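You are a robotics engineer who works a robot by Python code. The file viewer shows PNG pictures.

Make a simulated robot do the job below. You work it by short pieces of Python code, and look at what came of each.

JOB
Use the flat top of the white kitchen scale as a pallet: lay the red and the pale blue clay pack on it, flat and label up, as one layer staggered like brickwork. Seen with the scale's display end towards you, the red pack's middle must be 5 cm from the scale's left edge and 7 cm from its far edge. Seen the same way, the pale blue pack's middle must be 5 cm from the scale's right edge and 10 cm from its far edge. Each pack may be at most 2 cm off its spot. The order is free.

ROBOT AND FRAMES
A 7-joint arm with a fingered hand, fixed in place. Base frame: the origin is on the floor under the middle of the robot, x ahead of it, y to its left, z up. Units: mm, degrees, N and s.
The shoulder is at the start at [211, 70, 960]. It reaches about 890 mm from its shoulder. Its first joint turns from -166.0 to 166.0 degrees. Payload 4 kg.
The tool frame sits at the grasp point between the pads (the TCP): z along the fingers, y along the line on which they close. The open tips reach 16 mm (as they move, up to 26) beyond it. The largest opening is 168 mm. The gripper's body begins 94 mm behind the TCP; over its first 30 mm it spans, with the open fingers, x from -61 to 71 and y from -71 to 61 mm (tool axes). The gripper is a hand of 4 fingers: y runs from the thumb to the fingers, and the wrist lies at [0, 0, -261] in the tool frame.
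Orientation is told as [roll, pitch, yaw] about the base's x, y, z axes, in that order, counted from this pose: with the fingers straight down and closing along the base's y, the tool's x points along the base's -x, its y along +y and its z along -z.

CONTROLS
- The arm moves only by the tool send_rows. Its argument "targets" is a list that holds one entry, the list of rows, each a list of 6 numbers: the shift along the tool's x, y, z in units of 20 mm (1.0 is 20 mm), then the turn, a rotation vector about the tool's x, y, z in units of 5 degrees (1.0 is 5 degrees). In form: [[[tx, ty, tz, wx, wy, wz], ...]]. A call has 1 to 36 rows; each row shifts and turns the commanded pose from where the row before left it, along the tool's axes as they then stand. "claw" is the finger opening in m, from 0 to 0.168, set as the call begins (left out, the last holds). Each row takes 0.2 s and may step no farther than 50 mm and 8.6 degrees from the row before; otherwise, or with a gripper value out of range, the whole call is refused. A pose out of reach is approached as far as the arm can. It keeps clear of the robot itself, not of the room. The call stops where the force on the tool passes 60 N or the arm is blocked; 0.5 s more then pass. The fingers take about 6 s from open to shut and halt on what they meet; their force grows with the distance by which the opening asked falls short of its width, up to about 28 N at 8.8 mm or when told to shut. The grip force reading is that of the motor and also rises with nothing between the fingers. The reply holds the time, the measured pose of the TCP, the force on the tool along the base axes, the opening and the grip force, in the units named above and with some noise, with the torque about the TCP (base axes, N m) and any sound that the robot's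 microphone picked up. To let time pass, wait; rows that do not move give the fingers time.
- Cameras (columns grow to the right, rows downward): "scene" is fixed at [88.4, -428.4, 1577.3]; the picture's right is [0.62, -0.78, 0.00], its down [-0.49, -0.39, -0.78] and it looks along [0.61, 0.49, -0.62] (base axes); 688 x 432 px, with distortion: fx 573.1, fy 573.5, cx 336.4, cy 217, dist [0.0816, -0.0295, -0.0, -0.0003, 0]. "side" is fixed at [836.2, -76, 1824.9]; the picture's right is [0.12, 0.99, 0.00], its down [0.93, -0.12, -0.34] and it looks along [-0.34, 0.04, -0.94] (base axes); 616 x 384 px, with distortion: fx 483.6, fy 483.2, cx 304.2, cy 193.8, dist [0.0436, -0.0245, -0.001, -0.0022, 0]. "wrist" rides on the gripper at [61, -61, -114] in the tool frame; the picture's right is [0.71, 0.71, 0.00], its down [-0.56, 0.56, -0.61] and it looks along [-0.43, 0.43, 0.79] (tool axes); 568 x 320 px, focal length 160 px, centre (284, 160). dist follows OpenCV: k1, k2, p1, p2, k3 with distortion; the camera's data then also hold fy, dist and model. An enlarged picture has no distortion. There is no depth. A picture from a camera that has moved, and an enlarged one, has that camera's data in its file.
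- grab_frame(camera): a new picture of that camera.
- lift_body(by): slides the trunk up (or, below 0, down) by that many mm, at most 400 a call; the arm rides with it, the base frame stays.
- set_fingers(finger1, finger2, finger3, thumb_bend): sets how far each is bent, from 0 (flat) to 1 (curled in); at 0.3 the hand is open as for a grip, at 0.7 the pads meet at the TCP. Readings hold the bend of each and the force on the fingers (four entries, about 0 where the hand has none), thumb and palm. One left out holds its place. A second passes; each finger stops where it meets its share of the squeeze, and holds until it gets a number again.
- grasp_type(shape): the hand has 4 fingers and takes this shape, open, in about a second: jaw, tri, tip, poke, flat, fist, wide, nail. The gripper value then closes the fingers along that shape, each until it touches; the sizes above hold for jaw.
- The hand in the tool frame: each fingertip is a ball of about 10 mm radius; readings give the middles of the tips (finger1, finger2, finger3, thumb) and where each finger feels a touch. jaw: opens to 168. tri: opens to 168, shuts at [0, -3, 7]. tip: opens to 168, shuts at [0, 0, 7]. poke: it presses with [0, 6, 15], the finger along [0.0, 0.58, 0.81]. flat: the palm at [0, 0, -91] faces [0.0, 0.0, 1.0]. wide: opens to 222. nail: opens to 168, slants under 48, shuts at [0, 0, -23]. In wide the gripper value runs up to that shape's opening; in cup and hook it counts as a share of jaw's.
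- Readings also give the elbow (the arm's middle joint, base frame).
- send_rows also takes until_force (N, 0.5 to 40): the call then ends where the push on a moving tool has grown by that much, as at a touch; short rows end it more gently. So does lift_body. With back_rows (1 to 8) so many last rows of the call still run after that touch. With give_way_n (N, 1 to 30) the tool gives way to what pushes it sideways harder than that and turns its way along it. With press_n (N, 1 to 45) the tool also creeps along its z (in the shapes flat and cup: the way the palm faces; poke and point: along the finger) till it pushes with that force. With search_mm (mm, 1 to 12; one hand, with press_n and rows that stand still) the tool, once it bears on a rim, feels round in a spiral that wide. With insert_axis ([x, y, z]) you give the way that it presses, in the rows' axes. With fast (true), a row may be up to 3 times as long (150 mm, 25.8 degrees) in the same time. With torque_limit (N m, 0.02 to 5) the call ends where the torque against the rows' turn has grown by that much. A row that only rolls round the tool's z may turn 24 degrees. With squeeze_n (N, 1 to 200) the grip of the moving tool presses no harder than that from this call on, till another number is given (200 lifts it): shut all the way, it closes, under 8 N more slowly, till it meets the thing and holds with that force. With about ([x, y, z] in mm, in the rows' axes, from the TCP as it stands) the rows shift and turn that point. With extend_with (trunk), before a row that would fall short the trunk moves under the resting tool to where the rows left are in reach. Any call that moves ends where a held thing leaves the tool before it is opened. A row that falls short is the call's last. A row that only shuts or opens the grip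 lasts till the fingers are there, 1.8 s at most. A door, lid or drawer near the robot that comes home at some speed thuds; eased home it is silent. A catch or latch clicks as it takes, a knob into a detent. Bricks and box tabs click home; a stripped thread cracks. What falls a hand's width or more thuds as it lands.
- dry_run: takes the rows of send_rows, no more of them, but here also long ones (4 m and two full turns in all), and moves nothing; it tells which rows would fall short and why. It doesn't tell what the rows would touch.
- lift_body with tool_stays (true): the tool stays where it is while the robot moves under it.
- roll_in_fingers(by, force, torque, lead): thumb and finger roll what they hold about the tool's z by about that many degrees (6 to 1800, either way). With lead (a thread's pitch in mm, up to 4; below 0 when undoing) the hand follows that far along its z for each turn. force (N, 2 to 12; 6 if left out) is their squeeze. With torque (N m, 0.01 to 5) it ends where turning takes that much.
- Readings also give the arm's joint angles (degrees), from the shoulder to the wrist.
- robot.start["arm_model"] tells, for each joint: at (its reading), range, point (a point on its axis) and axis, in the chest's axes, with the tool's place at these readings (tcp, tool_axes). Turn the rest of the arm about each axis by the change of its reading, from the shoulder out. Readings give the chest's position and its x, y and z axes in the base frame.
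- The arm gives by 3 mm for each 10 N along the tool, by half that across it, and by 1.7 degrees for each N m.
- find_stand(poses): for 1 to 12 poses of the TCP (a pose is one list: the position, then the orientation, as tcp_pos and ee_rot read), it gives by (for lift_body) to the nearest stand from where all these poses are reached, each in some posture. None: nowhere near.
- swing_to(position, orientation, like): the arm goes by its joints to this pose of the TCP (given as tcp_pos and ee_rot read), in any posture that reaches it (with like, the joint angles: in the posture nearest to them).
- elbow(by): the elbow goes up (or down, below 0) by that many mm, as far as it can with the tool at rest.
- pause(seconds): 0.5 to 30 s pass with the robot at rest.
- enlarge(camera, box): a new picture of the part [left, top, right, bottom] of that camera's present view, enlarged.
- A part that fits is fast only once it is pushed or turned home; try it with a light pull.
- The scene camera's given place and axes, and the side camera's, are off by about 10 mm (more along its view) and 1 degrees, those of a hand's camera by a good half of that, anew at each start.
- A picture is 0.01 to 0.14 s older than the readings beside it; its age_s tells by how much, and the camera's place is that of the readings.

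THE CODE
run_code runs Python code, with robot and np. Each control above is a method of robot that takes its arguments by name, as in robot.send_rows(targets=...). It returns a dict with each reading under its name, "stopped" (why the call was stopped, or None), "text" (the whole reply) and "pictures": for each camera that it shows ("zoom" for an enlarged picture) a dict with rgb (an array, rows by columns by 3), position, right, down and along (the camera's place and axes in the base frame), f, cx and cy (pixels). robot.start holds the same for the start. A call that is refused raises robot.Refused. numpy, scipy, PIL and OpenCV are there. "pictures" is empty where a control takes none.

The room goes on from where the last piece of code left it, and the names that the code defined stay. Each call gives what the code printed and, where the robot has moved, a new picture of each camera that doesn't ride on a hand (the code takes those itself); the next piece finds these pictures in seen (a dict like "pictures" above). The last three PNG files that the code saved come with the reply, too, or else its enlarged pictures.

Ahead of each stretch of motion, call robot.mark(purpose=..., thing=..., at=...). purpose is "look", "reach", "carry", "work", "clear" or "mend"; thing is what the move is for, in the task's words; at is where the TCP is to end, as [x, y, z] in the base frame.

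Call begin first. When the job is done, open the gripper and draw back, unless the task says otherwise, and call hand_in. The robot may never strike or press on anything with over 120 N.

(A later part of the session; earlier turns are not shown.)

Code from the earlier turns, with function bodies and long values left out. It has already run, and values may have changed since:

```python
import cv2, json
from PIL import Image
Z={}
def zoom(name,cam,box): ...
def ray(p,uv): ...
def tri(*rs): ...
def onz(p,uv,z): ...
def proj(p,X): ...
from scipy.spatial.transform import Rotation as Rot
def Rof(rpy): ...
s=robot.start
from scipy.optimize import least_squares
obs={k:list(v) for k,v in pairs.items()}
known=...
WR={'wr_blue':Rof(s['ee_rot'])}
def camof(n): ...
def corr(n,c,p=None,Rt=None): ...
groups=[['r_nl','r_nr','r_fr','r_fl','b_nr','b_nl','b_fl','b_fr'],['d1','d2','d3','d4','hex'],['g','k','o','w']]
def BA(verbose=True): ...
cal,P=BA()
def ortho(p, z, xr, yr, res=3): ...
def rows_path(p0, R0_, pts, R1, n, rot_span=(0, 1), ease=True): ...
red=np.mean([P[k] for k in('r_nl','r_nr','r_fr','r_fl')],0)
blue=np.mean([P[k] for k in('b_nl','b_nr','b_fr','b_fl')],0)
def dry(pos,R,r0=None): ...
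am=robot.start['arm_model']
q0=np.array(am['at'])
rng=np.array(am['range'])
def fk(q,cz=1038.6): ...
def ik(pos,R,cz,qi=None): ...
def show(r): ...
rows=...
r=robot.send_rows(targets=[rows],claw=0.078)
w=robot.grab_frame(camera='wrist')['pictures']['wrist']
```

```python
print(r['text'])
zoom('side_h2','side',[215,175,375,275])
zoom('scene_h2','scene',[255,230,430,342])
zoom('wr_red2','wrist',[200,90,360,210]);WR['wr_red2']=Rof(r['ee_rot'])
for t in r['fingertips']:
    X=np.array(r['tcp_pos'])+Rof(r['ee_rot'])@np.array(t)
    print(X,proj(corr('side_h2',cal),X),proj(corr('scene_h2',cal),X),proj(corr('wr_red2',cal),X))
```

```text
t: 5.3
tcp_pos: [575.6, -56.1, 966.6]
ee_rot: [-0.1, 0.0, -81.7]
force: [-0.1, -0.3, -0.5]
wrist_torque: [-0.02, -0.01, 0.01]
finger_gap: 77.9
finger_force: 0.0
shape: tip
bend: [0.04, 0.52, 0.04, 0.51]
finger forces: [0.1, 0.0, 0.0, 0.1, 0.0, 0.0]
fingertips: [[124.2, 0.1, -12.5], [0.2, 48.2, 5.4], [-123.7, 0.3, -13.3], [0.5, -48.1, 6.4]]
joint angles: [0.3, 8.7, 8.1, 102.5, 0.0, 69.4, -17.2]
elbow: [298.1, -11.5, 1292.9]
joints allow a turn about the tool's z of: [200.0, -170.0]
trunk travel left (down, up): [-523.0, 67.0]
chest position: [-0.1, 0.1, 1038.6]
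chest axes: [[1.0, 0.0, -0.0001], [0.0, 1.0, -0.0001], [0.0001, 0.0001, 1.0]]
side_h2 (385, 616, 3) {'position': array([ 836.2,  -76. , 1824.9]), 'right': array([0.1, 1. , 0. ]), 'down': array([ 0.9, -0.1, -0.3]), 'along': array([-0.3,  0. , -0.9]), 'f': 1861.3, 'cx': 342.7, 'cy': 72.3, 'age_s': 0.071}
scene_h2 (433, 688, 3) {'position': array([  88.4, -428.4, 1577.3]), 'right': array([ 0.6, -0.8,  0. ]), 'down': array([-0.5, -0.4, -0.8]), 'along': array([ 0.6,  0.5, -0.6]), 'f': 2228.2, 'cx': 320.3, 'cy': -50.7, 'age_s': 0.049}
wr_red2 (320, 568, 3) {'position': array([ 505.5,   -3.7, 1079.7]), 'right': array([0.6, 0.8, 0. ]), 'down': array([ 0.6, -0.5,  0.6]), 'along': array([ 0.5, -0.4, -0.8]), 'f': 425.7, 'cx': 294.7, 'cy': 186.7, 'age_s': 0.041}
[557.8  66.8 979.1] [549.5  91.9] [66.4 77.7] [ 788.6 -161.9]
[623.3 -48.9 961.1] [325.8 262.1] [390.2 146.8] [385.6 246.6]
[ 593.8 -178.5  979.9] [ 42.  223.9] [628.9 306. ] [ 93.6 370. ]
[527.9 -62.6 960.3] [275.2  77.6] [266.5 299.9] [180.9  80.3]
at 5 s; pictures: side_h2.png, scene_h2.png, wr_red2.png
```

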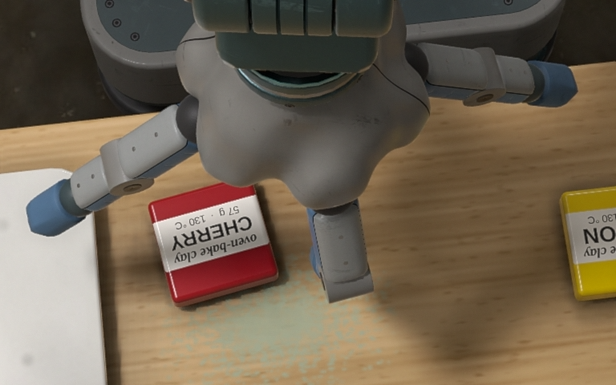

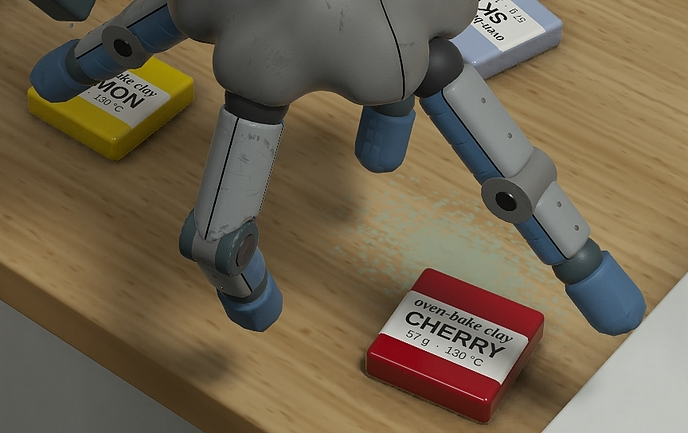

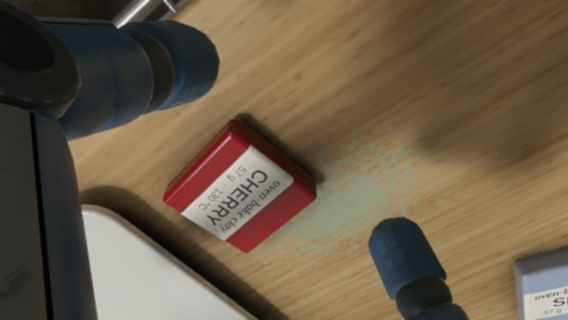

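```python
zoom('side_red2','side',[240,208,300,270])
zoom('scene_red2','scene',[336,288,406,350])
a=ortho(corr('side_red2',cal),915.3,(530,650),(-160,-40),5);b=ortho(corr('scene_red2',cal),915.3,(530,650),(-160,-40),5);c=ortho(corr('wr_red2',cal),915.3,(530,650),(-160,-40),5)
Image.fromarray(np.hstack([a,b,c])).save('o.png')
```

```text
side_red2 (385, 616, 3) {'position': array([ 836.2,  -76. , 1824.9]), 'right': array([0.1, 1. , 0. ]), 'down': array([ 0.9, -0.1, -0.3]), 'along': array([-0.3,  0. , -0.9]), 'f': 3003.9, 'cx': 519.8, 'cy': -88.2, 'age_s': 0.071}
scene_red2 (433, 688, 3) {'position': array([  88.4, -428.4, 1577.3]), 'right': array([ 0.6, -0.8,  0. ]), 'down': array([-0.5, -0.4, -0.8]), 'along': array([ 0.6,  0.5, -0.6]), 'f': 4037.3, 'cx': 100.6, 'cy': -499.1, 'age_s': 0.049}
at 5 s; pictures: side_red2.png, scene_red2.png, o.png
```

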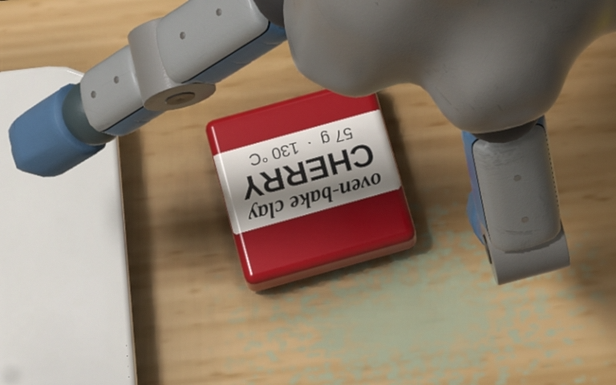

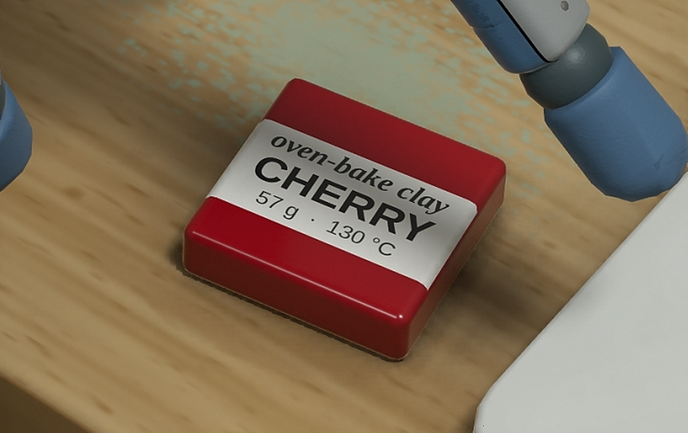

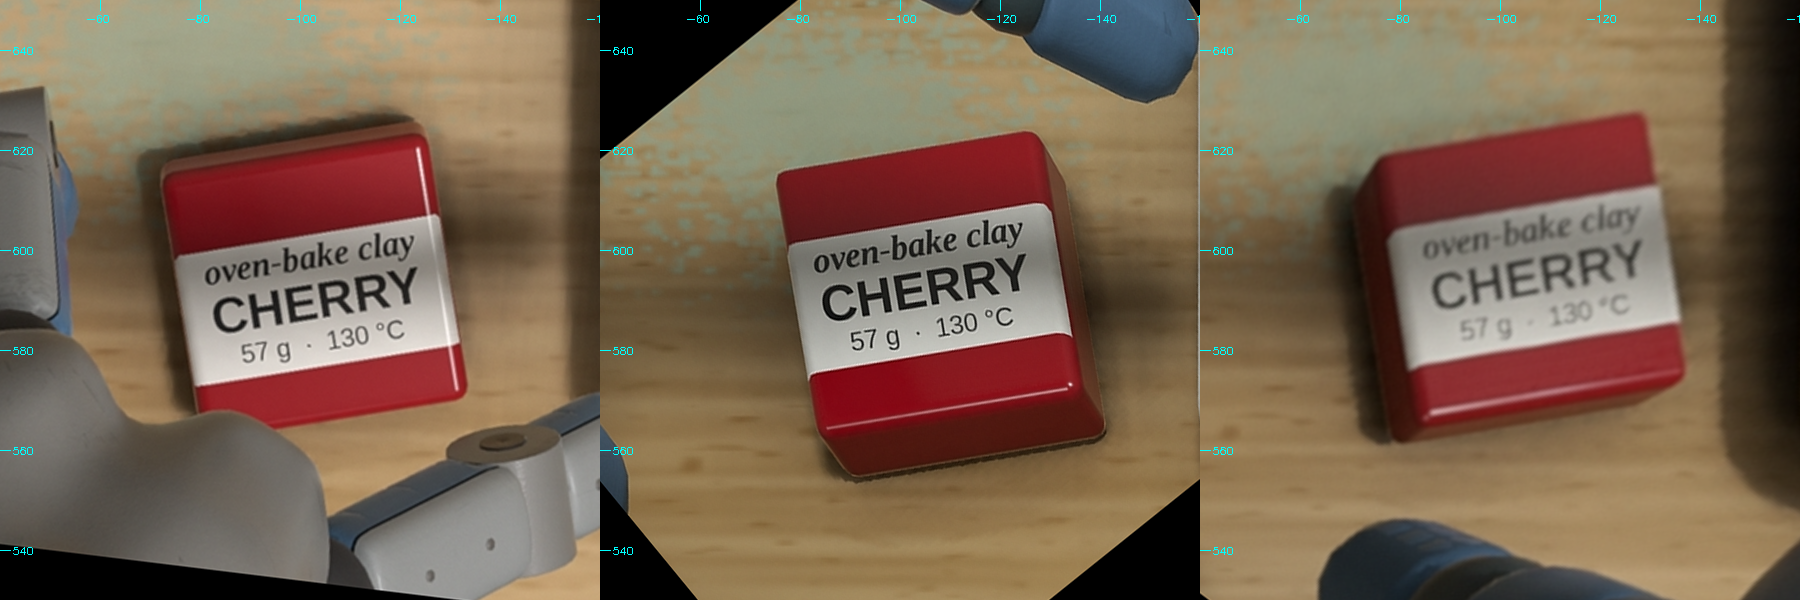

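```python
def o2px(n,uv,z,xr,yr,res,c): return tuple(proj(corr(n,c),[xr[1]-uv[1]/res,yr[1]-uv[0]/res,z]))
# label features by template matching in the rectified views
ga,gb,gc=[cv2.cvtColor(i,cv2.COLOR_RGB2GRAY) for i in(a,b,c)]
for nm,(u,v) in {'L1':(250,312),'L2':(380,292)}.items():
    T=gb[v-10-45:v-10+45,u+8-45:u+8+45];ob=[('scene_red2',o2px('scene_red2',(u+8,v-10),915.3,(530,650),(-160,-40),5,cal))]
    for g,n in((ga,'side_red2'),(gc,'wr_red2')):
        m=cv2.matchTemplate(g,T,cv2.TM_CCOEFF_NORMED);_,mx,_,l=cv2.minMaxLoc(m);print(nm,n,mx,l[0]+45,l[1]+45)
        ob.append((n,o2px(n,(l[0]+45,l[1]+45),915.3,(530,650),(-160,-40),5,cal)))
    obs[nm]=ob
groups.append(['L1','L2'])
tX=[np.array(r['tcp_pos'])+Rof(r['ee_rot'])@np.array(t) for t in r['fingertips']]
known+=[('scene_h2',(54,77),tX[0],1.2),('scene_h2',(381,149),tX[1],1.2),('scene_red2',(638,150),tX[2],1.2),('scene_h2',(256,304),tX[3],1.2),('side_h2',(556,86),tX[0],1.2),('side_red2',(42,143),tX[2],1.2),('wr_red2',(394,243),tX[1],1.5),('wr_red2',(183,62),tX[3],1.5)]
cal,P=BA()
for n,uv,X,sg in known:
    p=corr(n,cal);print(n,(proj(p,X)-uv)*((X-p['position'])@p['along'])/p['f'])
zt=P['L1'][2]
a=ortho(corr('side_red2',cal),zt,(530,650),(-160,-40),5);b=ortho(corr('scene_red2',cal),zt,(530,650),(-160,-40),5);c=ortho(corr('wr_red2',cal),zt,(530,650),(-160,-40),5)
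Image.fromarray(np.hstack([a,b,c])).save('o.png')
```

```text
L1 side_red2 0.9627348184585571 249 314
L1 wr_red2 0.8625777959823608 269 290
L2 side_red2 0.9553743600845337 379 295
L2 wr_red2 0.8502967357635498 403 269
cost 25.732547102567104 161
[[-4.8 -6.2  7.  -0.5 -0.7 -0.1]
 [ 4.6  5.7  1.8  0.1 -0.2  0.3]
 [-5.8  2.5  3.7  0.2  0.5  0.3]]
r_nl [547.8 -36.2 915.3] [0.8 0.8 1.2]
r_nr [556.  -89.4 915.5] [0.8 0.8 1.2]
r_fr [609.1 -81.3 915.4] [0.9 0.8 1.2]
r_fl [601.1 -28.2 915.3] [0.8 0.8 1.2]
b_nr [733.8 -19.8 915.4] [0.9 0.8 1.2]
b_nl [749.2  31.8 915.1] [1.  0.9 1.2]
b_fl [801.3  16.6 915.5] [1.1 0.9 1.2]
b_fr [785.9 -35.3 915.7] [1.  0.9 1.2]
T [ 575.2 -303.4  923.5] [1.1 1.  1.6]
d1 [ 562.8 -278.6  921.2] [1.  0.9 1.3]
d2 [ 563.3 -219.1  921.2] [1.  0.9 1.3]
d3 [ 586.6 -218.8  920.9] [1.  0.9 1.3]
d4 [ 586.4 -278.8  921. ] [1.  0.9 1.3]
hex [ 749.6 -248.6  921.2] [1.1 1.  1.3]
g [938.    5.2 907.4] [2.1 1.3 1.8]
k [958.  -24.4 907.4] [2.2 1.3 1.8]
o [937.9 -54.6 907.4] [2.1 1.3 1.8]
w [957.9 -84.2 907.5] [2.2 1.3 1.8]
L1 [591.4 -94.3 917.3] [0.8 0.7 1.2]
L2 [ 595.3 -120.4  917.3] [0.8 0.7 1.2]
side_hand [2.1 0.7]
scene_hand [ 0.1 -0.3]
side_hand [-0.4  0.1]
scene_hand [-0.3 -0.1]
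side_hand [-0.1 -0.7]
scene_hand [-1.3  0.8]
side_hand [ 1.2 -1.4]
scene_hand [-0.8  0.5]
scene_h2 [2.3 0.8]
scene_h2 [-0.   0.2]
scene_red2 [-0.3  0.7]
scene_h2 [ 0.3 -1. ]
side_h2 [-1.4  0.5]
side_red2 [1.5 0.2]
wr_red2 [-1.1  0.1]
wr_red2 [-0.1  2.6]
at 5 s; pictures: o.png
```

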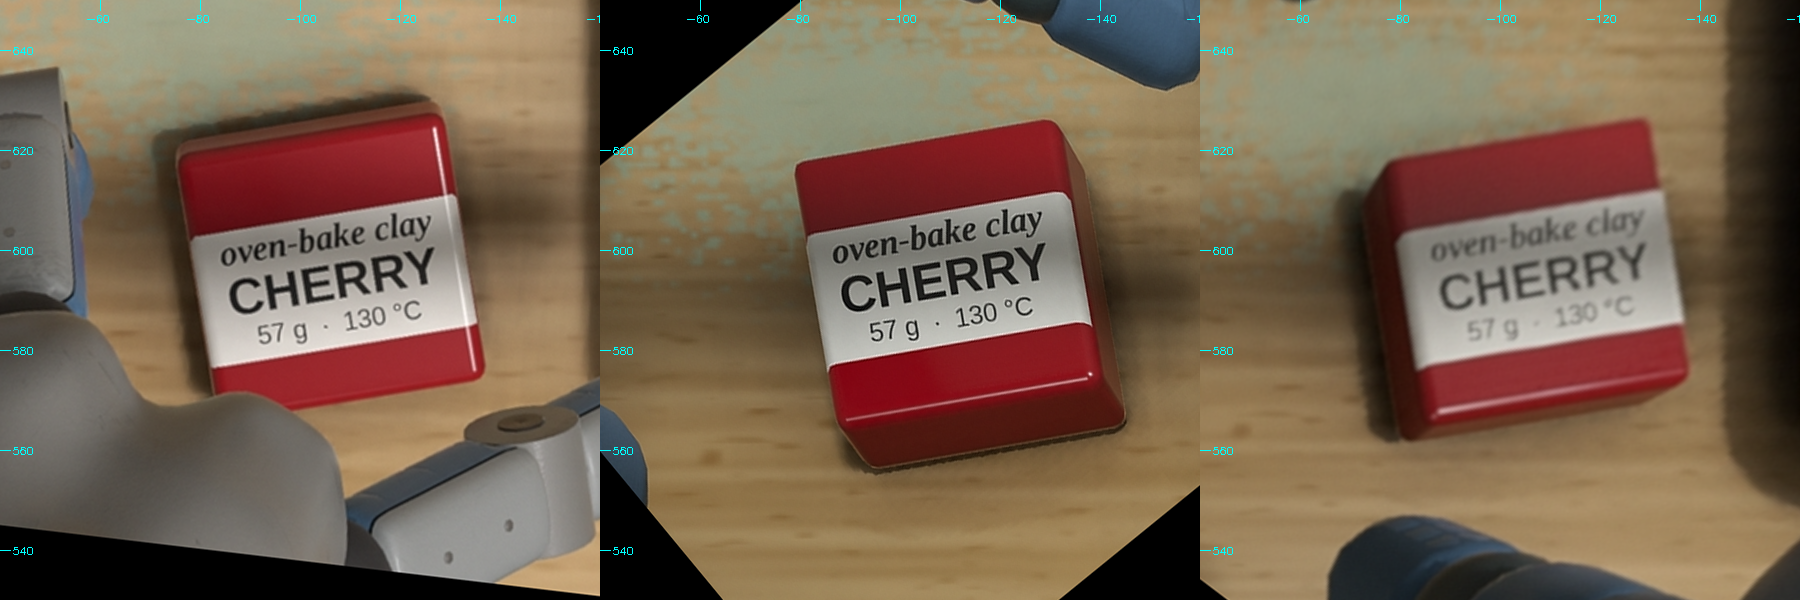

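```python
p=corr('scene_red2',cal)
red=np.array([596.2,-107.3,917.3]);ca,sa=np.cos(np.radians(8.8)),np.sin(np.radians(8.8))
for z in(903,901,899):print(z,proj(p,[red[0]-27*ca,red[1]-27*sa,z]),proj(p,[red[0]-26.2*ca+26.2*sa,red[1]-26.2*sa-26.2*ca,z]))
def Rg(yaw,lean): return Rof([0,0,yaw])@Rot.from_euler('y',lean,degrees=True).as_matrix()
Rr=Rg(-81.2,-4)
print('side tips',[np.array([596.2,-107.3,919.5])+Rr@np.array(t) for t in r['fingertips']])
def go(pts,R,n,rot_span=(0,1),ease=True,**kw):
    global r
    rows,path=rows_path(r['tcp_pos'],Rof(r['ee_rot']),pts,R,n,rot_span,ease)
    r=robot.send_rows(targets=[rows],**kw);show(r);return r
robot.mark(purpose='reach',thing='red clay pack',at=[596.2,-106.9,919.5])
go([[596.2,-106.9,964],[596.2,-106.9,940]],Rr,7)
zoom('wr3','wrist',[190,70,400,220]);WR['wr3']=Rof(r['ee_rot'])
zoom('scene3','scene',[300,260,480,372])
a=ortho(corr('wr3',cal),917.3,(530,660),(-160,-40),5);b=ortho(corr('scene3',cal),917.3,(530,660),(-160,-40),5)
Image.fromarray(np.hstack([a,b])).save('o.png')
```

```text
903 [281.3 315.5] [390.8 360.7]
901 [280.9 321.5] [390.3 366.8]
899 [280.5 327.6] [389.7 372.9]
side tips [array([577.2,  16. , 923.3]), array([ 643.9, -100.1,  914.1]), array([ 615.2, -228.3,  941.4]), array([ 548.7, -114.6,  913.1])]
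{'stopped': None, 't': 7.2, 'tcp_pos': [594.9, -106.4, 938.4], 'ee_rot': [0.1, -3.7, -81.3], 'force': [-0.4, 1.0, -0.3], 'wrist_torque': [0.03, -0.01, 0.0], 'finger_gap': 77.9, 'finger_force': 0.1, 'bend': [0.04, 0.52, 0.04, 0.51], 'finger forces': [0.1, 0.0, 0.0, 0.0, 0.1, 0.1], 'fingertips': [[124.2, 0.1, -12.5], [0.2, 48.2, 5.4], [-123.7, 0.3, -13.3], [0.5, -48.1, 6.4]], 'joint angles': [3.5, 7.2, 14.6, 99.9, 7.9, 64.0, -26.7], 'chest position': [-0.1, 0.2, 1038.6]}
wr3 (320, 568, 3) {'position': array([ 525.2,  -49.5, 1048.1]), 'right': array([ 0.6,  0.8, -0. ]), 'down': array([ 0.6, -0.4,  0.7]), 'along': array([ 0.5, -0.4, -0.8]), 'f': 340.5, 'cx': 260.5, 'cy': 192.0, 'age_s': 0.031}
scene3 (433, 688, 3) {'position': array([  88.4, -428.4, 1577.3]), 'right': array([ 0.6, -0.8,  0. ]), 'down': array([-0.5, -0.4, -0.8]), 'along': array([ 0.6,  0.5, -0.6]), 'f': 2200.2, 'cx': 139.5, 'cy': -161.0, 'age_s': 0.072}
at 7 s; pictures: scene, side, wr3.png, scene3.png, o.png
```

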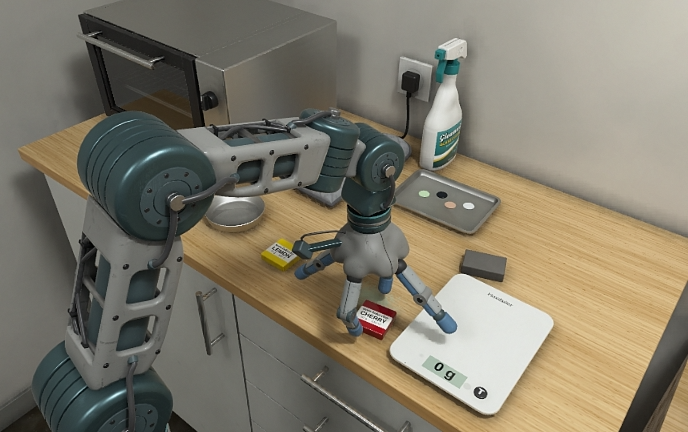

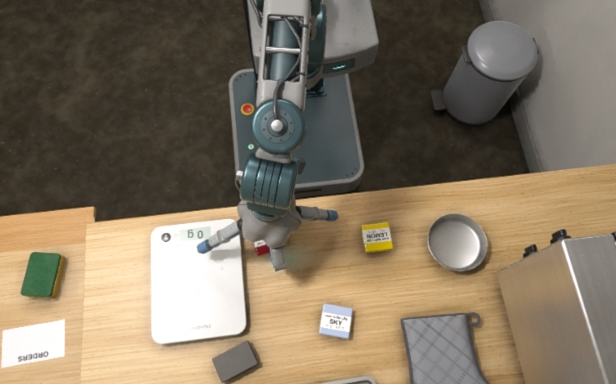

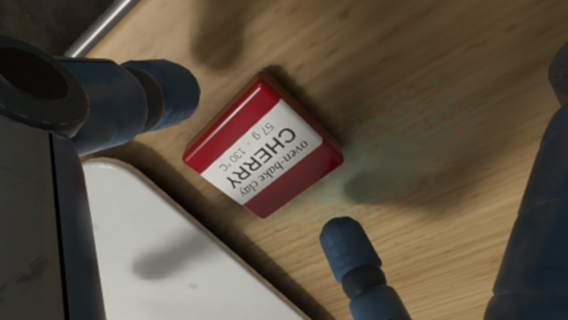

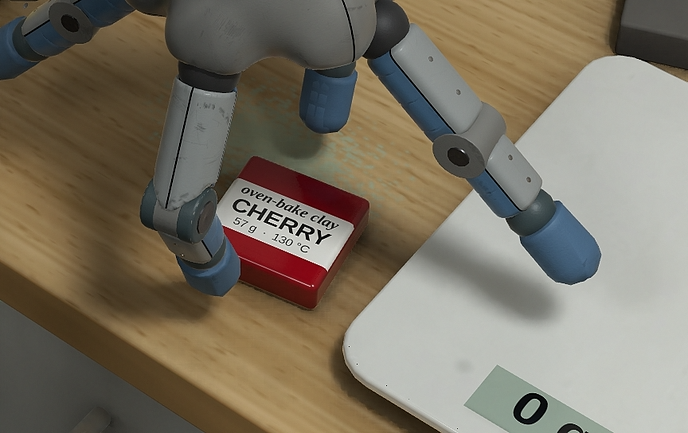

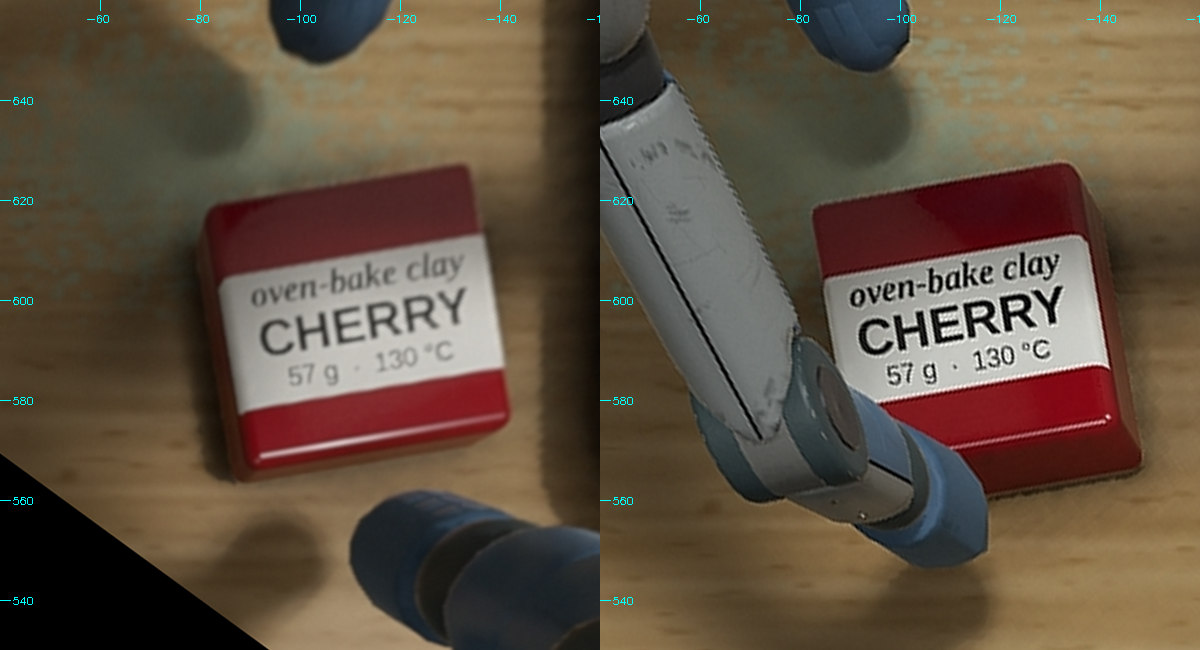

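```python
import time
time.sleep(1.0)
zoom('scene4','scene',[300,260,480,372])
rr=robot.enlarge(camera='wrist',box=[190,70,400,220]);Z['wr4']=rr['pictures']['zoom'];WR['wr4']=Rof(r['ee_rot']);print(rr['text'])
a=ortho(corr('wr4',cal),917.3,(530,660),(-160,-40),5);b=ortho(corr('scene4',cal),917.3,(530,660),(-160,-40),5)
Image.fromarray(np.hstack([a,b])).save('o.png')
```

```text
scene4 (433, 688, 3) {'position': array([  88.4, -428.4, 1577.3]), 'right': array([ 0.6, -0.8,  0. ]), 'down': array([-0.5, -0.4, -0.8]), 'along': array([ 0.6,  0.5, -0.6]), 'f': 2200.2, 'cx': 139.5, 'cy': -161.0, 'age_s': 0.072}
2.13 times; it has an f, cx and cy of its own
at 7 s; pictures: scene4.png, o.png
```

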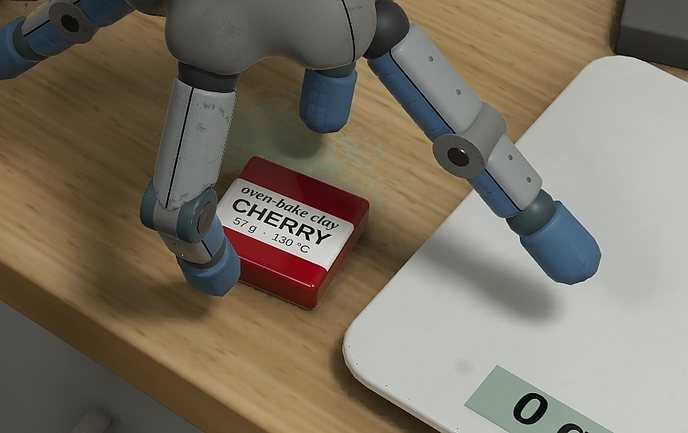

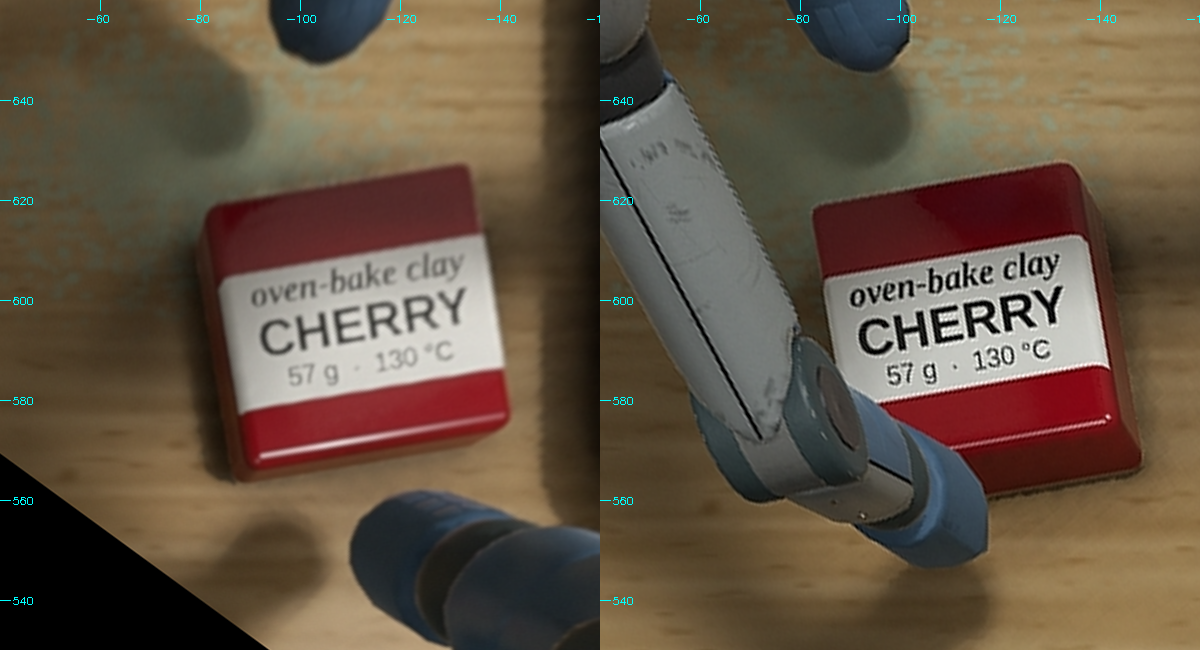

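```python
robot.mark(purpose='reach',thing='red clay pack',at=[597.6,-110.9,919.3])
go([[597.2,-110.9,932],[597.2,-110.9,919.3]],Rr,5,ease=False,until_force=3)
if r['stopped'] is None:
    r=robot.send_rows(targets=[[[0]*6]],claw=0.0,squeeze_n=10);show(r);print(r['text'])
zoom('wr5','wrist',[190,70,400,220]);WR['wr5']=Rof(r['ee_rot'])
zoom('scene5','scene',[300,260,480,372])
```

```text
{'stopped': None, 't': 8.5, 'tcp_pos': [597.5, -112.4, 920.1], 'ee_rot': [0.3, -4.2, -81.2], 'force': [-0.4, -0.7, -0.3], 'wrist_torque': [-0.03, -0.02, -0.01], 'finger_gap': 77.9, 'finger_force': 0.1, 'bend': [0.04, 0.52, 0.04, 0.51], 'finger forces': [0.0, 0.1, 0.1, 0.1, 0.1, 0.1], 'fingertips': [[124.2, 0.1, -12.5], [0.2, 48.2, 5.4], [-123.7, 0.3, -13.3], [0.5, -48.1, 6.4]], 'joint angles': [3.8, 7.4, 16.1, 101.8, 7.6, 60.2, -26.7], 'chest position': [-0.1, -0.0, 1038.6]}
{'stopped': None, 't': 10.5, 'tcp_pos': [597.7, -112.3, 920.2], 'ee_rot': [0.3, -4.2, -81.2], 'force': [0.0, -0.5, -0.4], 'wrist_torque': [0.01, 0.0, 0.01], 'finger_gap': 53.1, 'finger_force': 9.9, 'bend': [0.12, 0.57, 0.13, 0.58], 'finger forces': [0.1, 8.7, 0.0, 0.0, 8.6, 0.0], 'fingertips': [[115.1, 0.3, -5.4], [-0.2, 35.7, 6.7], [-114.9, -0.1, -5.6], [-0.3, -32.7, 6.3]], 'joint angles': [3.7, 7.4, 16.1, 101.8, 7.6, 60.2, -26.7], 'chest position': [-0.1, -0.0, 1038.6]}
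t: 10.5
tcp_pos: [597.7, -112.3, 920.2]
ee_rot: [0.3, -4.2, -81.2]
force: [0.0, -0.5, -0.4]
mean force: [-0.14, 0.01, 0.0]
wrist_torque: [0.01, 0.0, 0.01]
finger_gap: 53.1
finger_force: 9.9
shape: tip
bend: [0.12, 0.57, 0.13, 0.58]
finger forces: [0.1, 8.7, 0.0, 0.0, 8.6, 0.0]
fingertips: [[115.1, 0.3, -5.4], [-0.2, 35.7, 6.7], [-114.9, -0.1, -5.6], [-0.3, -32.7, 6.3]]
touch: [-, [0.1, 29.2, 6.0], -, [0.0, -25.9, 6.2]]
joint angles: [3.7, 7.4, 16.1, 101.8, 7.6, 60.2, -26.7]
elbow: [334.1, -30.4, 1279.8]
joints allow a turn about the tool's z of: [210.0, -150.0]
trunk travel left (down, up): [-523.0, 67.0]
chest position: [-0.1, -0.0, 1038.6]
chest axes: [[1.0, 0.0, -0.0001], [0.0, 1.0, 0.0], [0.0001, 0.0, 1.0]]
wr5 (320, 568, 3) {'position': array([ 526. ,  -53.9, 1027.8]), 'right': array([ 0.6,  0.8, -0. ]), 'down': array([ 0.6, -0.4,  0.7]), 'along': array([ 0.5, -0.4, -0.8]), 'f': 340.5, 'cx': 260.5, 'cy': 192.0, 'age_s': 0.024}
scene5 (433, 688, 3) {'position': array([  88.4, -428.4, 1577.3]), 'right': array([ 0.6, -0.8,  0. ]), 'down': array([-0.5, -0.4, -0.8]), 'along': array([ 0.6,  0.5, -0.6]), 'f': 2200.2, 'cx': 139.5, 'cy': -161.0, 'age_s': 0.099}
at 10 s; pictures: scene, side, wr5.png, scene5.png
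```

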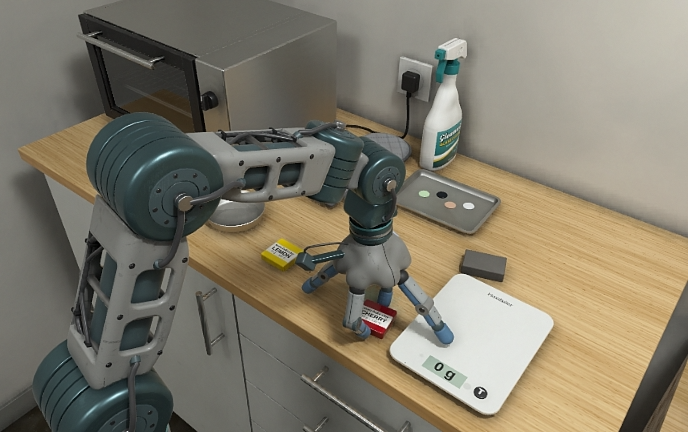

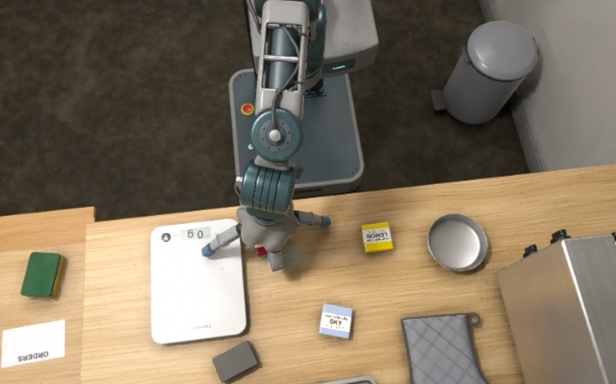

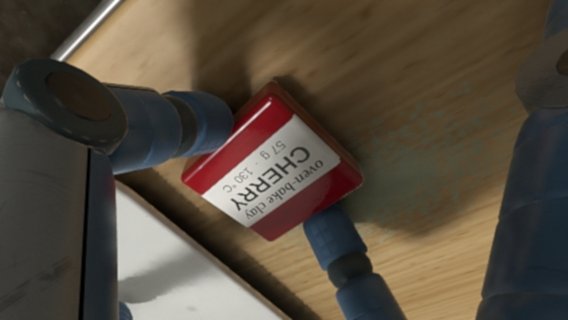

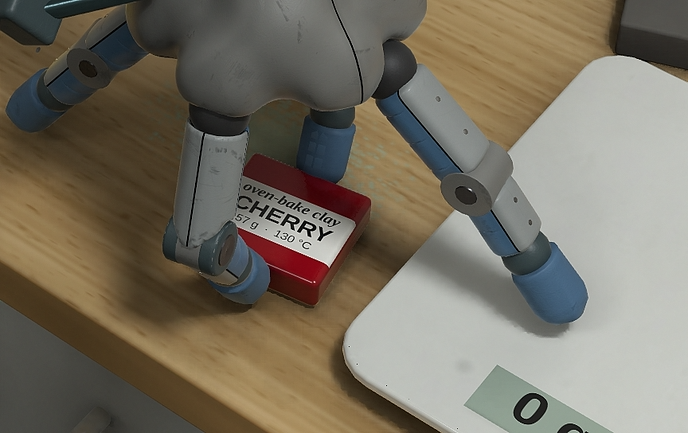

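```python
r_grip=r
robot.mark(purpose='carry',thing='red clay pack',at=[697,-216,939.5])
r=robot.lift_body(by=60);show(r)
zoom('wr6','wrist',[190,70,400,220]);WR['wr6']=Rof(r['ee_rot'])
zoom('side6','side',[120,200,280,360])
zoom('scene6','scene',[330,240,575,425])
a=ortho(corr('side6',cal),921.1,(520,800),(-350,-140));b=ortho(corr('scene6',cal),921.1,(520,800),(-350,-140))
c=ortho(corr('wr5',cal),917.3,(530,670),(-160,-60),6)
Image.fromarray(Z['wr6']['rgb']).save('wr6.png')
Image.fromarray(np.hstack([a,b,c])).save('o.png')
```

```text
{'stopped': None, 't': 11.8, 'tcp_pos': [598.4, -111.8, 978.0], 'ee_rot': [0.3, -4.2, -81.2], 'force': [-0.3, -0.3, -0.5], 'wrist_torque': [-0.01, -0.02, 0.02], 'finger_gap': 52.7, 'finger_force': 9.9, 'bend': [0.21, 0.57, 0.26, 0.58], 'finger forces': [0.0, 8.7, 0.0, 0.1, 8.8, 0.0], 'fingertips': [[105.4, -0.2, 2.9], [-0.2, 35.7, 6.7], [-99.1, 0.7, 4.6], [-0.3, -32.7, 6.3]], 'joint angles': [2.3, 9.4, 16.4, 101.3, 7.6, 60.4, -27.2], 'chest position': [-0.2, 0.6, 1099.7]}
wr6 (320, 568, 3) {'position': array([ 526.9,  -53.4, 1088. ]), 'right': array([ 0.6,  0.8, -0. ]), 'down': array([ 0.6, -0.4,  0.7]), 'along': array([ 0.5, -0.4, -0.8]), 'f': 340.5, 'cx': 260.5, 'cy': 192.0, 'age_s': 0.038}
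side6 (385, 616, 3) {'position': array([ 836.2,  -76. , 1824.9]), 'right': array([0.1, 1. , 0. ]), 'down': array([ 0.9, -0.1, -0.3]), 'along': array([-0.3,  0. , -0.9]), 'f': 1167.4, 'cx': 557.3, 'cy': -15.0, 'age_s': 0.067}
scene6 (433, 688, 3) {'position': array([  88.4, -428.4, 1577.3]), 'right': array([ 0.6, -0.8,  0. ]), 'down': array([-0.5, -0.4, -0.8]), 'along': array([ 0.6,  0.5, -0.6]), 'f': 1356.3, 'cx': 72.7, 'cy': -53.9, 'age_s': 0.046}
at 12 s; pictures: scene, side, scene6.png, wr6.png, o.png
```

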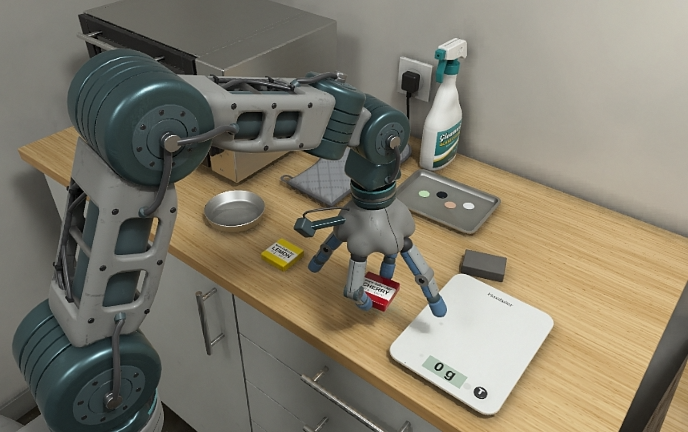

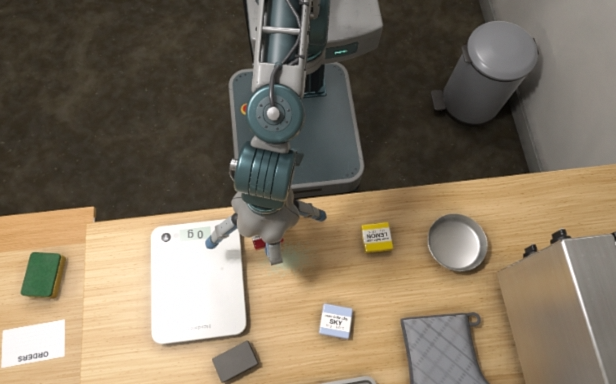

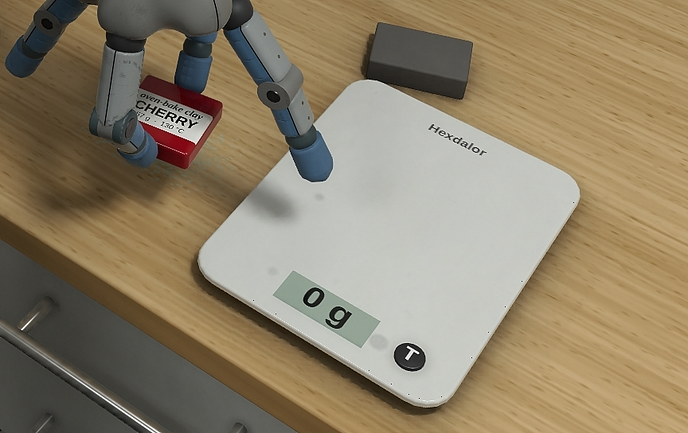

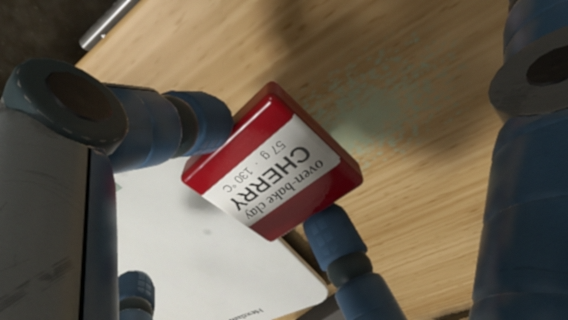

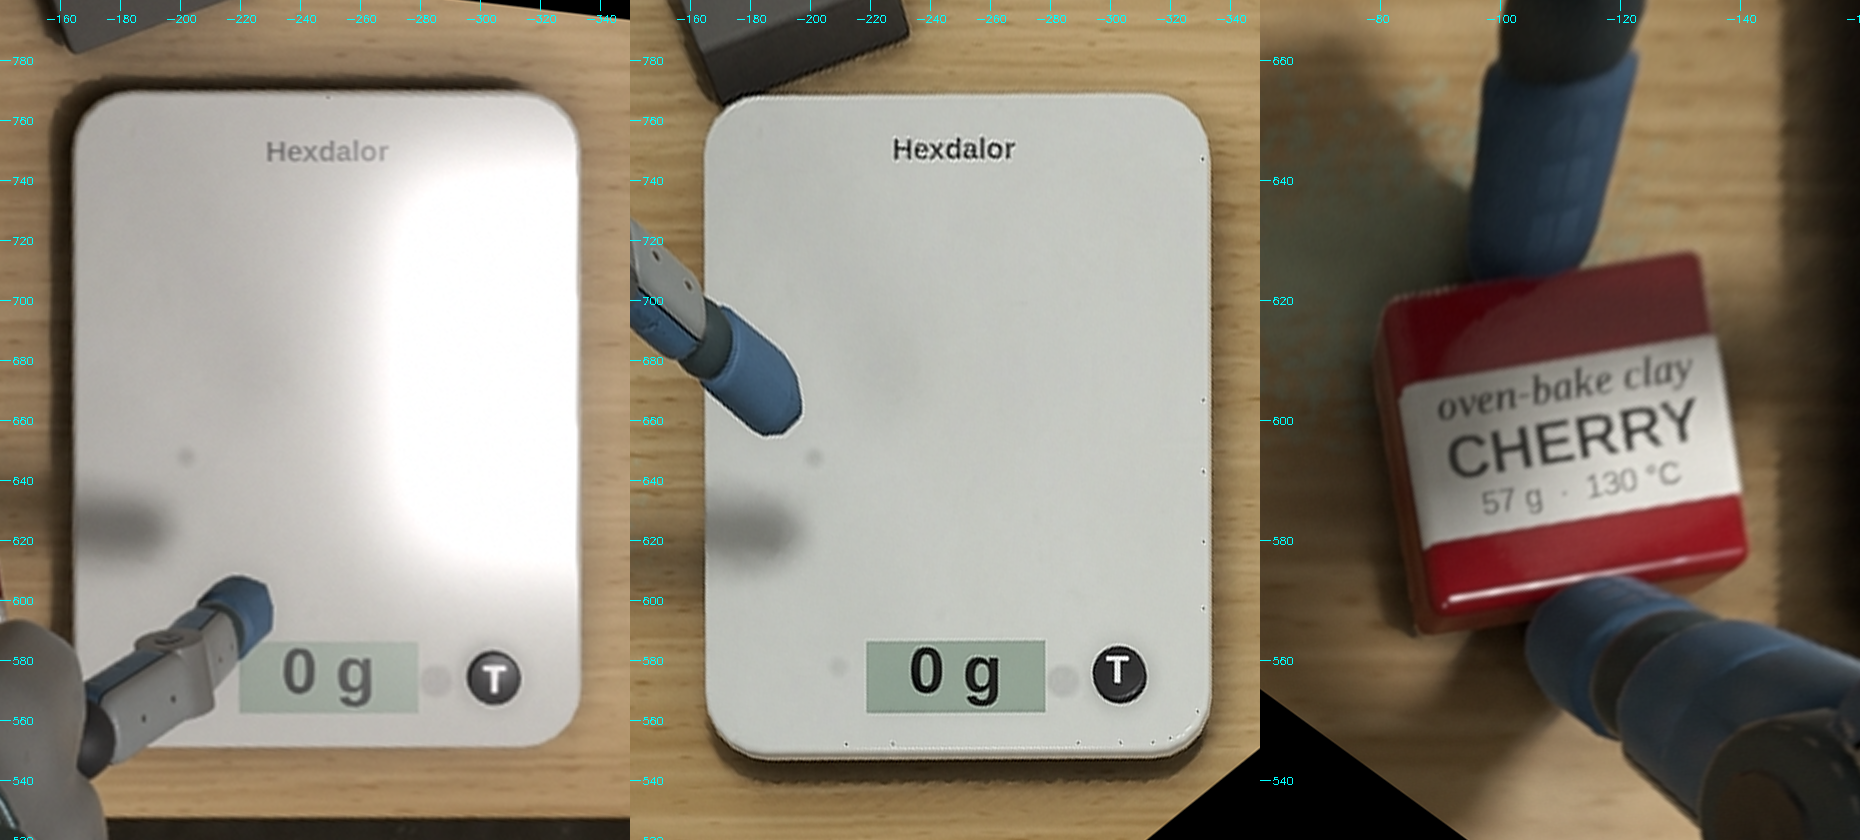

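```python
g=robot.grab_frame(camera='wrist');print(g['text'])
print(robot.dry_run(targets=[[[0]*6]])['text'])
Image.fromarray(g['pictures']['wrist']['rgb']).resize((1136,640),Image.LANCZOS).save('w.png')
```

```text
taken
every row is in reach
fingertips at the last pose, as now bent (base frame): [[582.0, -9.0, 970.0], [634.0, -107.0, 974.0], [613.0, -210.0, 982.0], [565.0, -117.0, 974.0]]
at 12 s; pictures: scene, side, w.png
```

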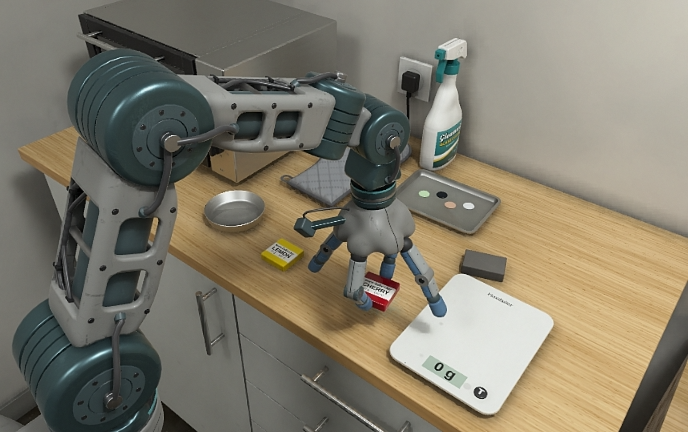

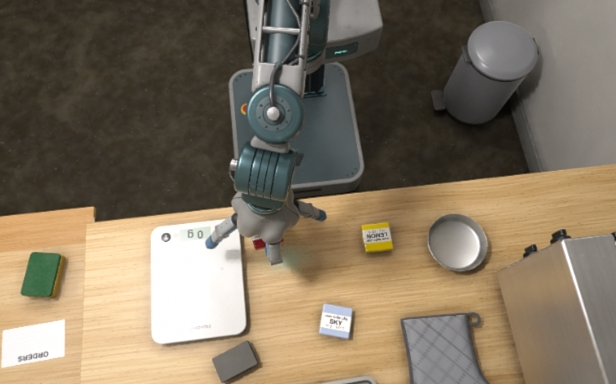

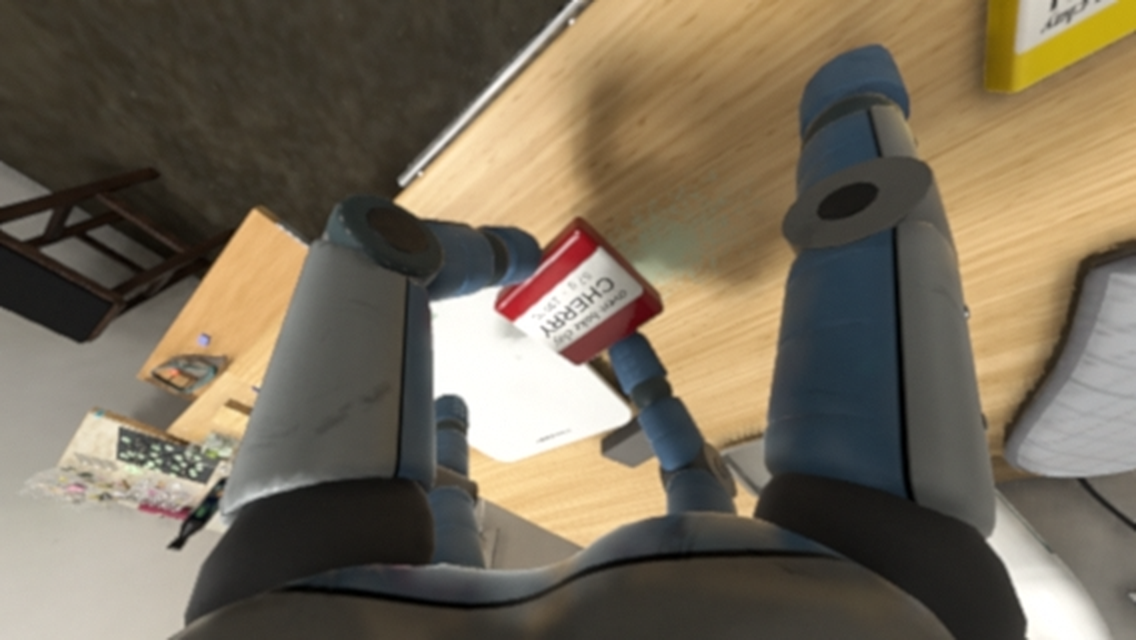

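```python
robot.mark(purpose='carry',thing='red clay pack',at=[697.6,-215.6,939])
r=dict(r);r['tcp_pos']=[598.0,-112.0,979.8]
Rp=Rg(-90,-4.1)
go([[650,-166,982],[697.6,-215.6,980],[697.6,-215.6,948]],Rp,11,(0,.9))
zoom('wr7','wrist',[150,50,440,250]);WR['wr7']=Rof(r['ee_rot'])
zoom('scene7','scene',[360,220,590,425])
```

```text
{'stopped': None, 't': 14.4, 'tcp_pos': [697.3, -213.7, 947.0], 'ee_rot': [-0.3, -4.0, -90.0], 'force': [0.0, 0.1, -0.7], 'wrist_torque': [-0.02, 0.02, 0.0], 'finger_gap': 52.7, 'finger_force': 10.4, 'bend': [0.21, 0.57, 0.26, 0.58], 'finger forces': [0.0, 8.6, 0.0, 0.0, 8.5, 0.0], 'fingertips': [[105.4, -0.2, 2.9], [-0.2, 35.7, 6.7], [-99.1, 0.7, 4.6], [-0.3, -32.7, 6.3]], 'joint angles': [11.4, 5.5, 48.5, 56.5, 14.3, 73.8, -30.6], 'chest position': [-0.1, 0.6, 1099.7]}
wr7 (320, 568, 3) {'position': array([ 637.8, -146.5, 1058. ]), 'right': array([ 0.7,  0.7, -0.1]), 'down': array([ 0.6, -0.5,  0.6]), 'along': array([ 0.4, -0.5, -0.8]), 'f': 255.4, 'cx': 266.4, 'cy': 176.0, 'age_s': 0.032}
scene7 (433, 688, 3) {'position': array([  88.4, -428.4, 1577.3]), 'right': array([ 0.6, -0.8,  0. ]), 'down': array([-0.5, -0.4, -0.8]), 'along': array([ 0.6,  0.5, -0.6]), 'f': 1224.1, 'cx': 51.8, 'cy': -6.4, 'age_s': 0.107}
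at 14 s; pictures: scene, side, wr7.png, scene7.png
```

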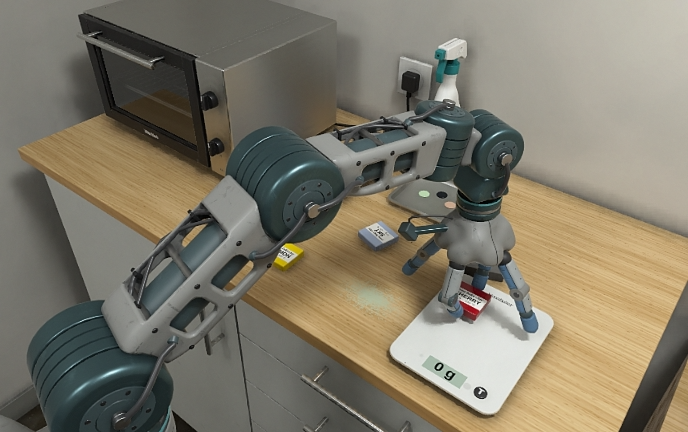

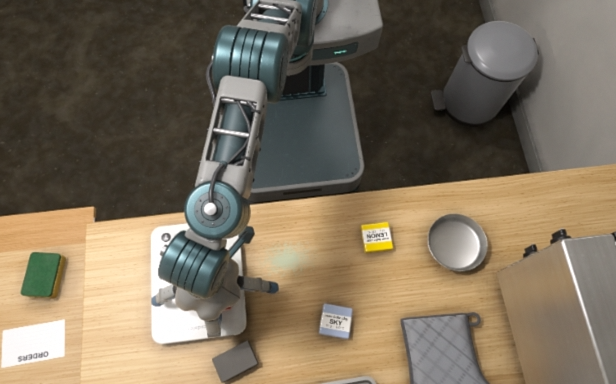

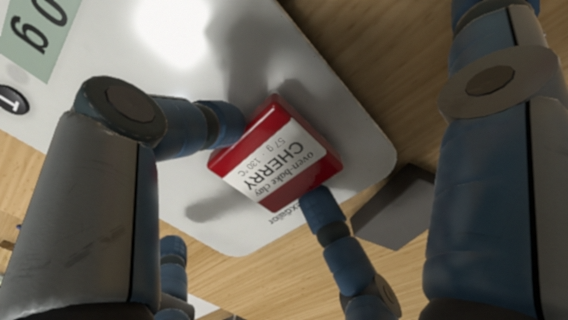

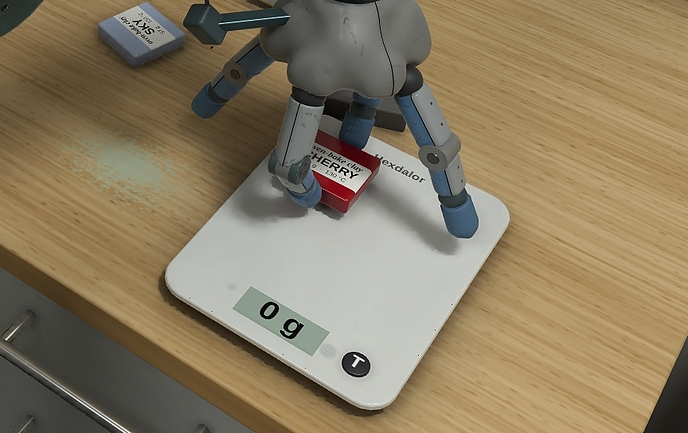

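```python
go([[697.6,-215.0,936.5]],Rp,6,ease=False,until_force=2)
print(r['text'])
zoom('scene8','scene',[380,260,570,420])
```

```text
{'stopped': "stopped in row 6: the force on the tool changed by as much as was asked; the commanded pose now lies on the row's line, as far along as the tool got", 't': 16.6, 'tcp_pos': [699.8, -217.2, 937.5], 'ee_rot': [0.0, -4.4, -90.0], 'force': [-0.2, 0.1, 0.6], 'wrist_torque': [-0.01, -0.04, 0.03], 'finger_gap': 52.1, 'finger_force': 10.4, 'bend': [0.25, 0.58, 0.27, 0.58], 'finger forces': [0.0, 8.5, 0.0, 0.0, 8.6, 0.0], 'fingertips': [[100.5, -0.2, 5.0], [-0.2, 35.7, 6.7], [-96.4, 0.0, 4.6], [-0.3, -32.7, 6.3]], 'joint angles': [11.2, 5.9, 48.8, 58.0, 13.4, 71.5, -29.9], 'chest position': [-0.2, 0.6, 1099.7]}
t: 16.6
tcp_pos: [699.8, -217.2, 937.5]
ee_rot: [0.0, -4.4, -90.0]
force: [-0.2, 0.1, 0.6]
wrist_torque: [-0.01, -0.04, 0.03]
finger_gap: 52.1
finger_force: 10.4
shape: tip
bend: [0.25, 0.58, 0.27, 0.58]
finger forces: [0.0, 8.5, 0.0, 0.0, 8.6, 0.0]
fingertips: [[100.5, -0.2, 5.0], [-0.2, 35.7, 6.7], [-96.4, 0.0, 4.6], [-0.3, -32.7, 6.3]]
touch: [-, [-0.5, 28.7, 6.1], -, [0.0, -25.3, 6.6]]
joint angles: [11.2, 5.9, 48.8, 58.0, 13.4, 71.5, -29.9]
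elbow: [435.9, -97.9, 1244.9]
joints allow a turn about the tool's z of: [250.0, -140.0]
trunk travel left (down, up): [-583.0, 7.0]
chest position: [-0.2, 0.6, 1099.7]
chest axes: [[1.0, 0.0, 0.0], [0.0, 1.0, 0.0], [0.0, 0.0, 1.0]]
stopped in row 6: the force on the tool changed by as much as was asked; the commanded pose now lies on the row's line, as far along as the tool got
scene8 (433, 688, 3) {'position': array([  88.4, -428.4, 1577.3]), 'right': array([ 0.6, -0.8,  0. ]), 'down': array([-0.5, -0.4, -0.8]), 'along': array([ 0.6,  0.5, -0.6]), 'f': 1566.6, 'cx': -30.5, 'cy': -116.1, 'age_s': 0.092}
at 17 s; pictures: scene, side, scene8.png
```

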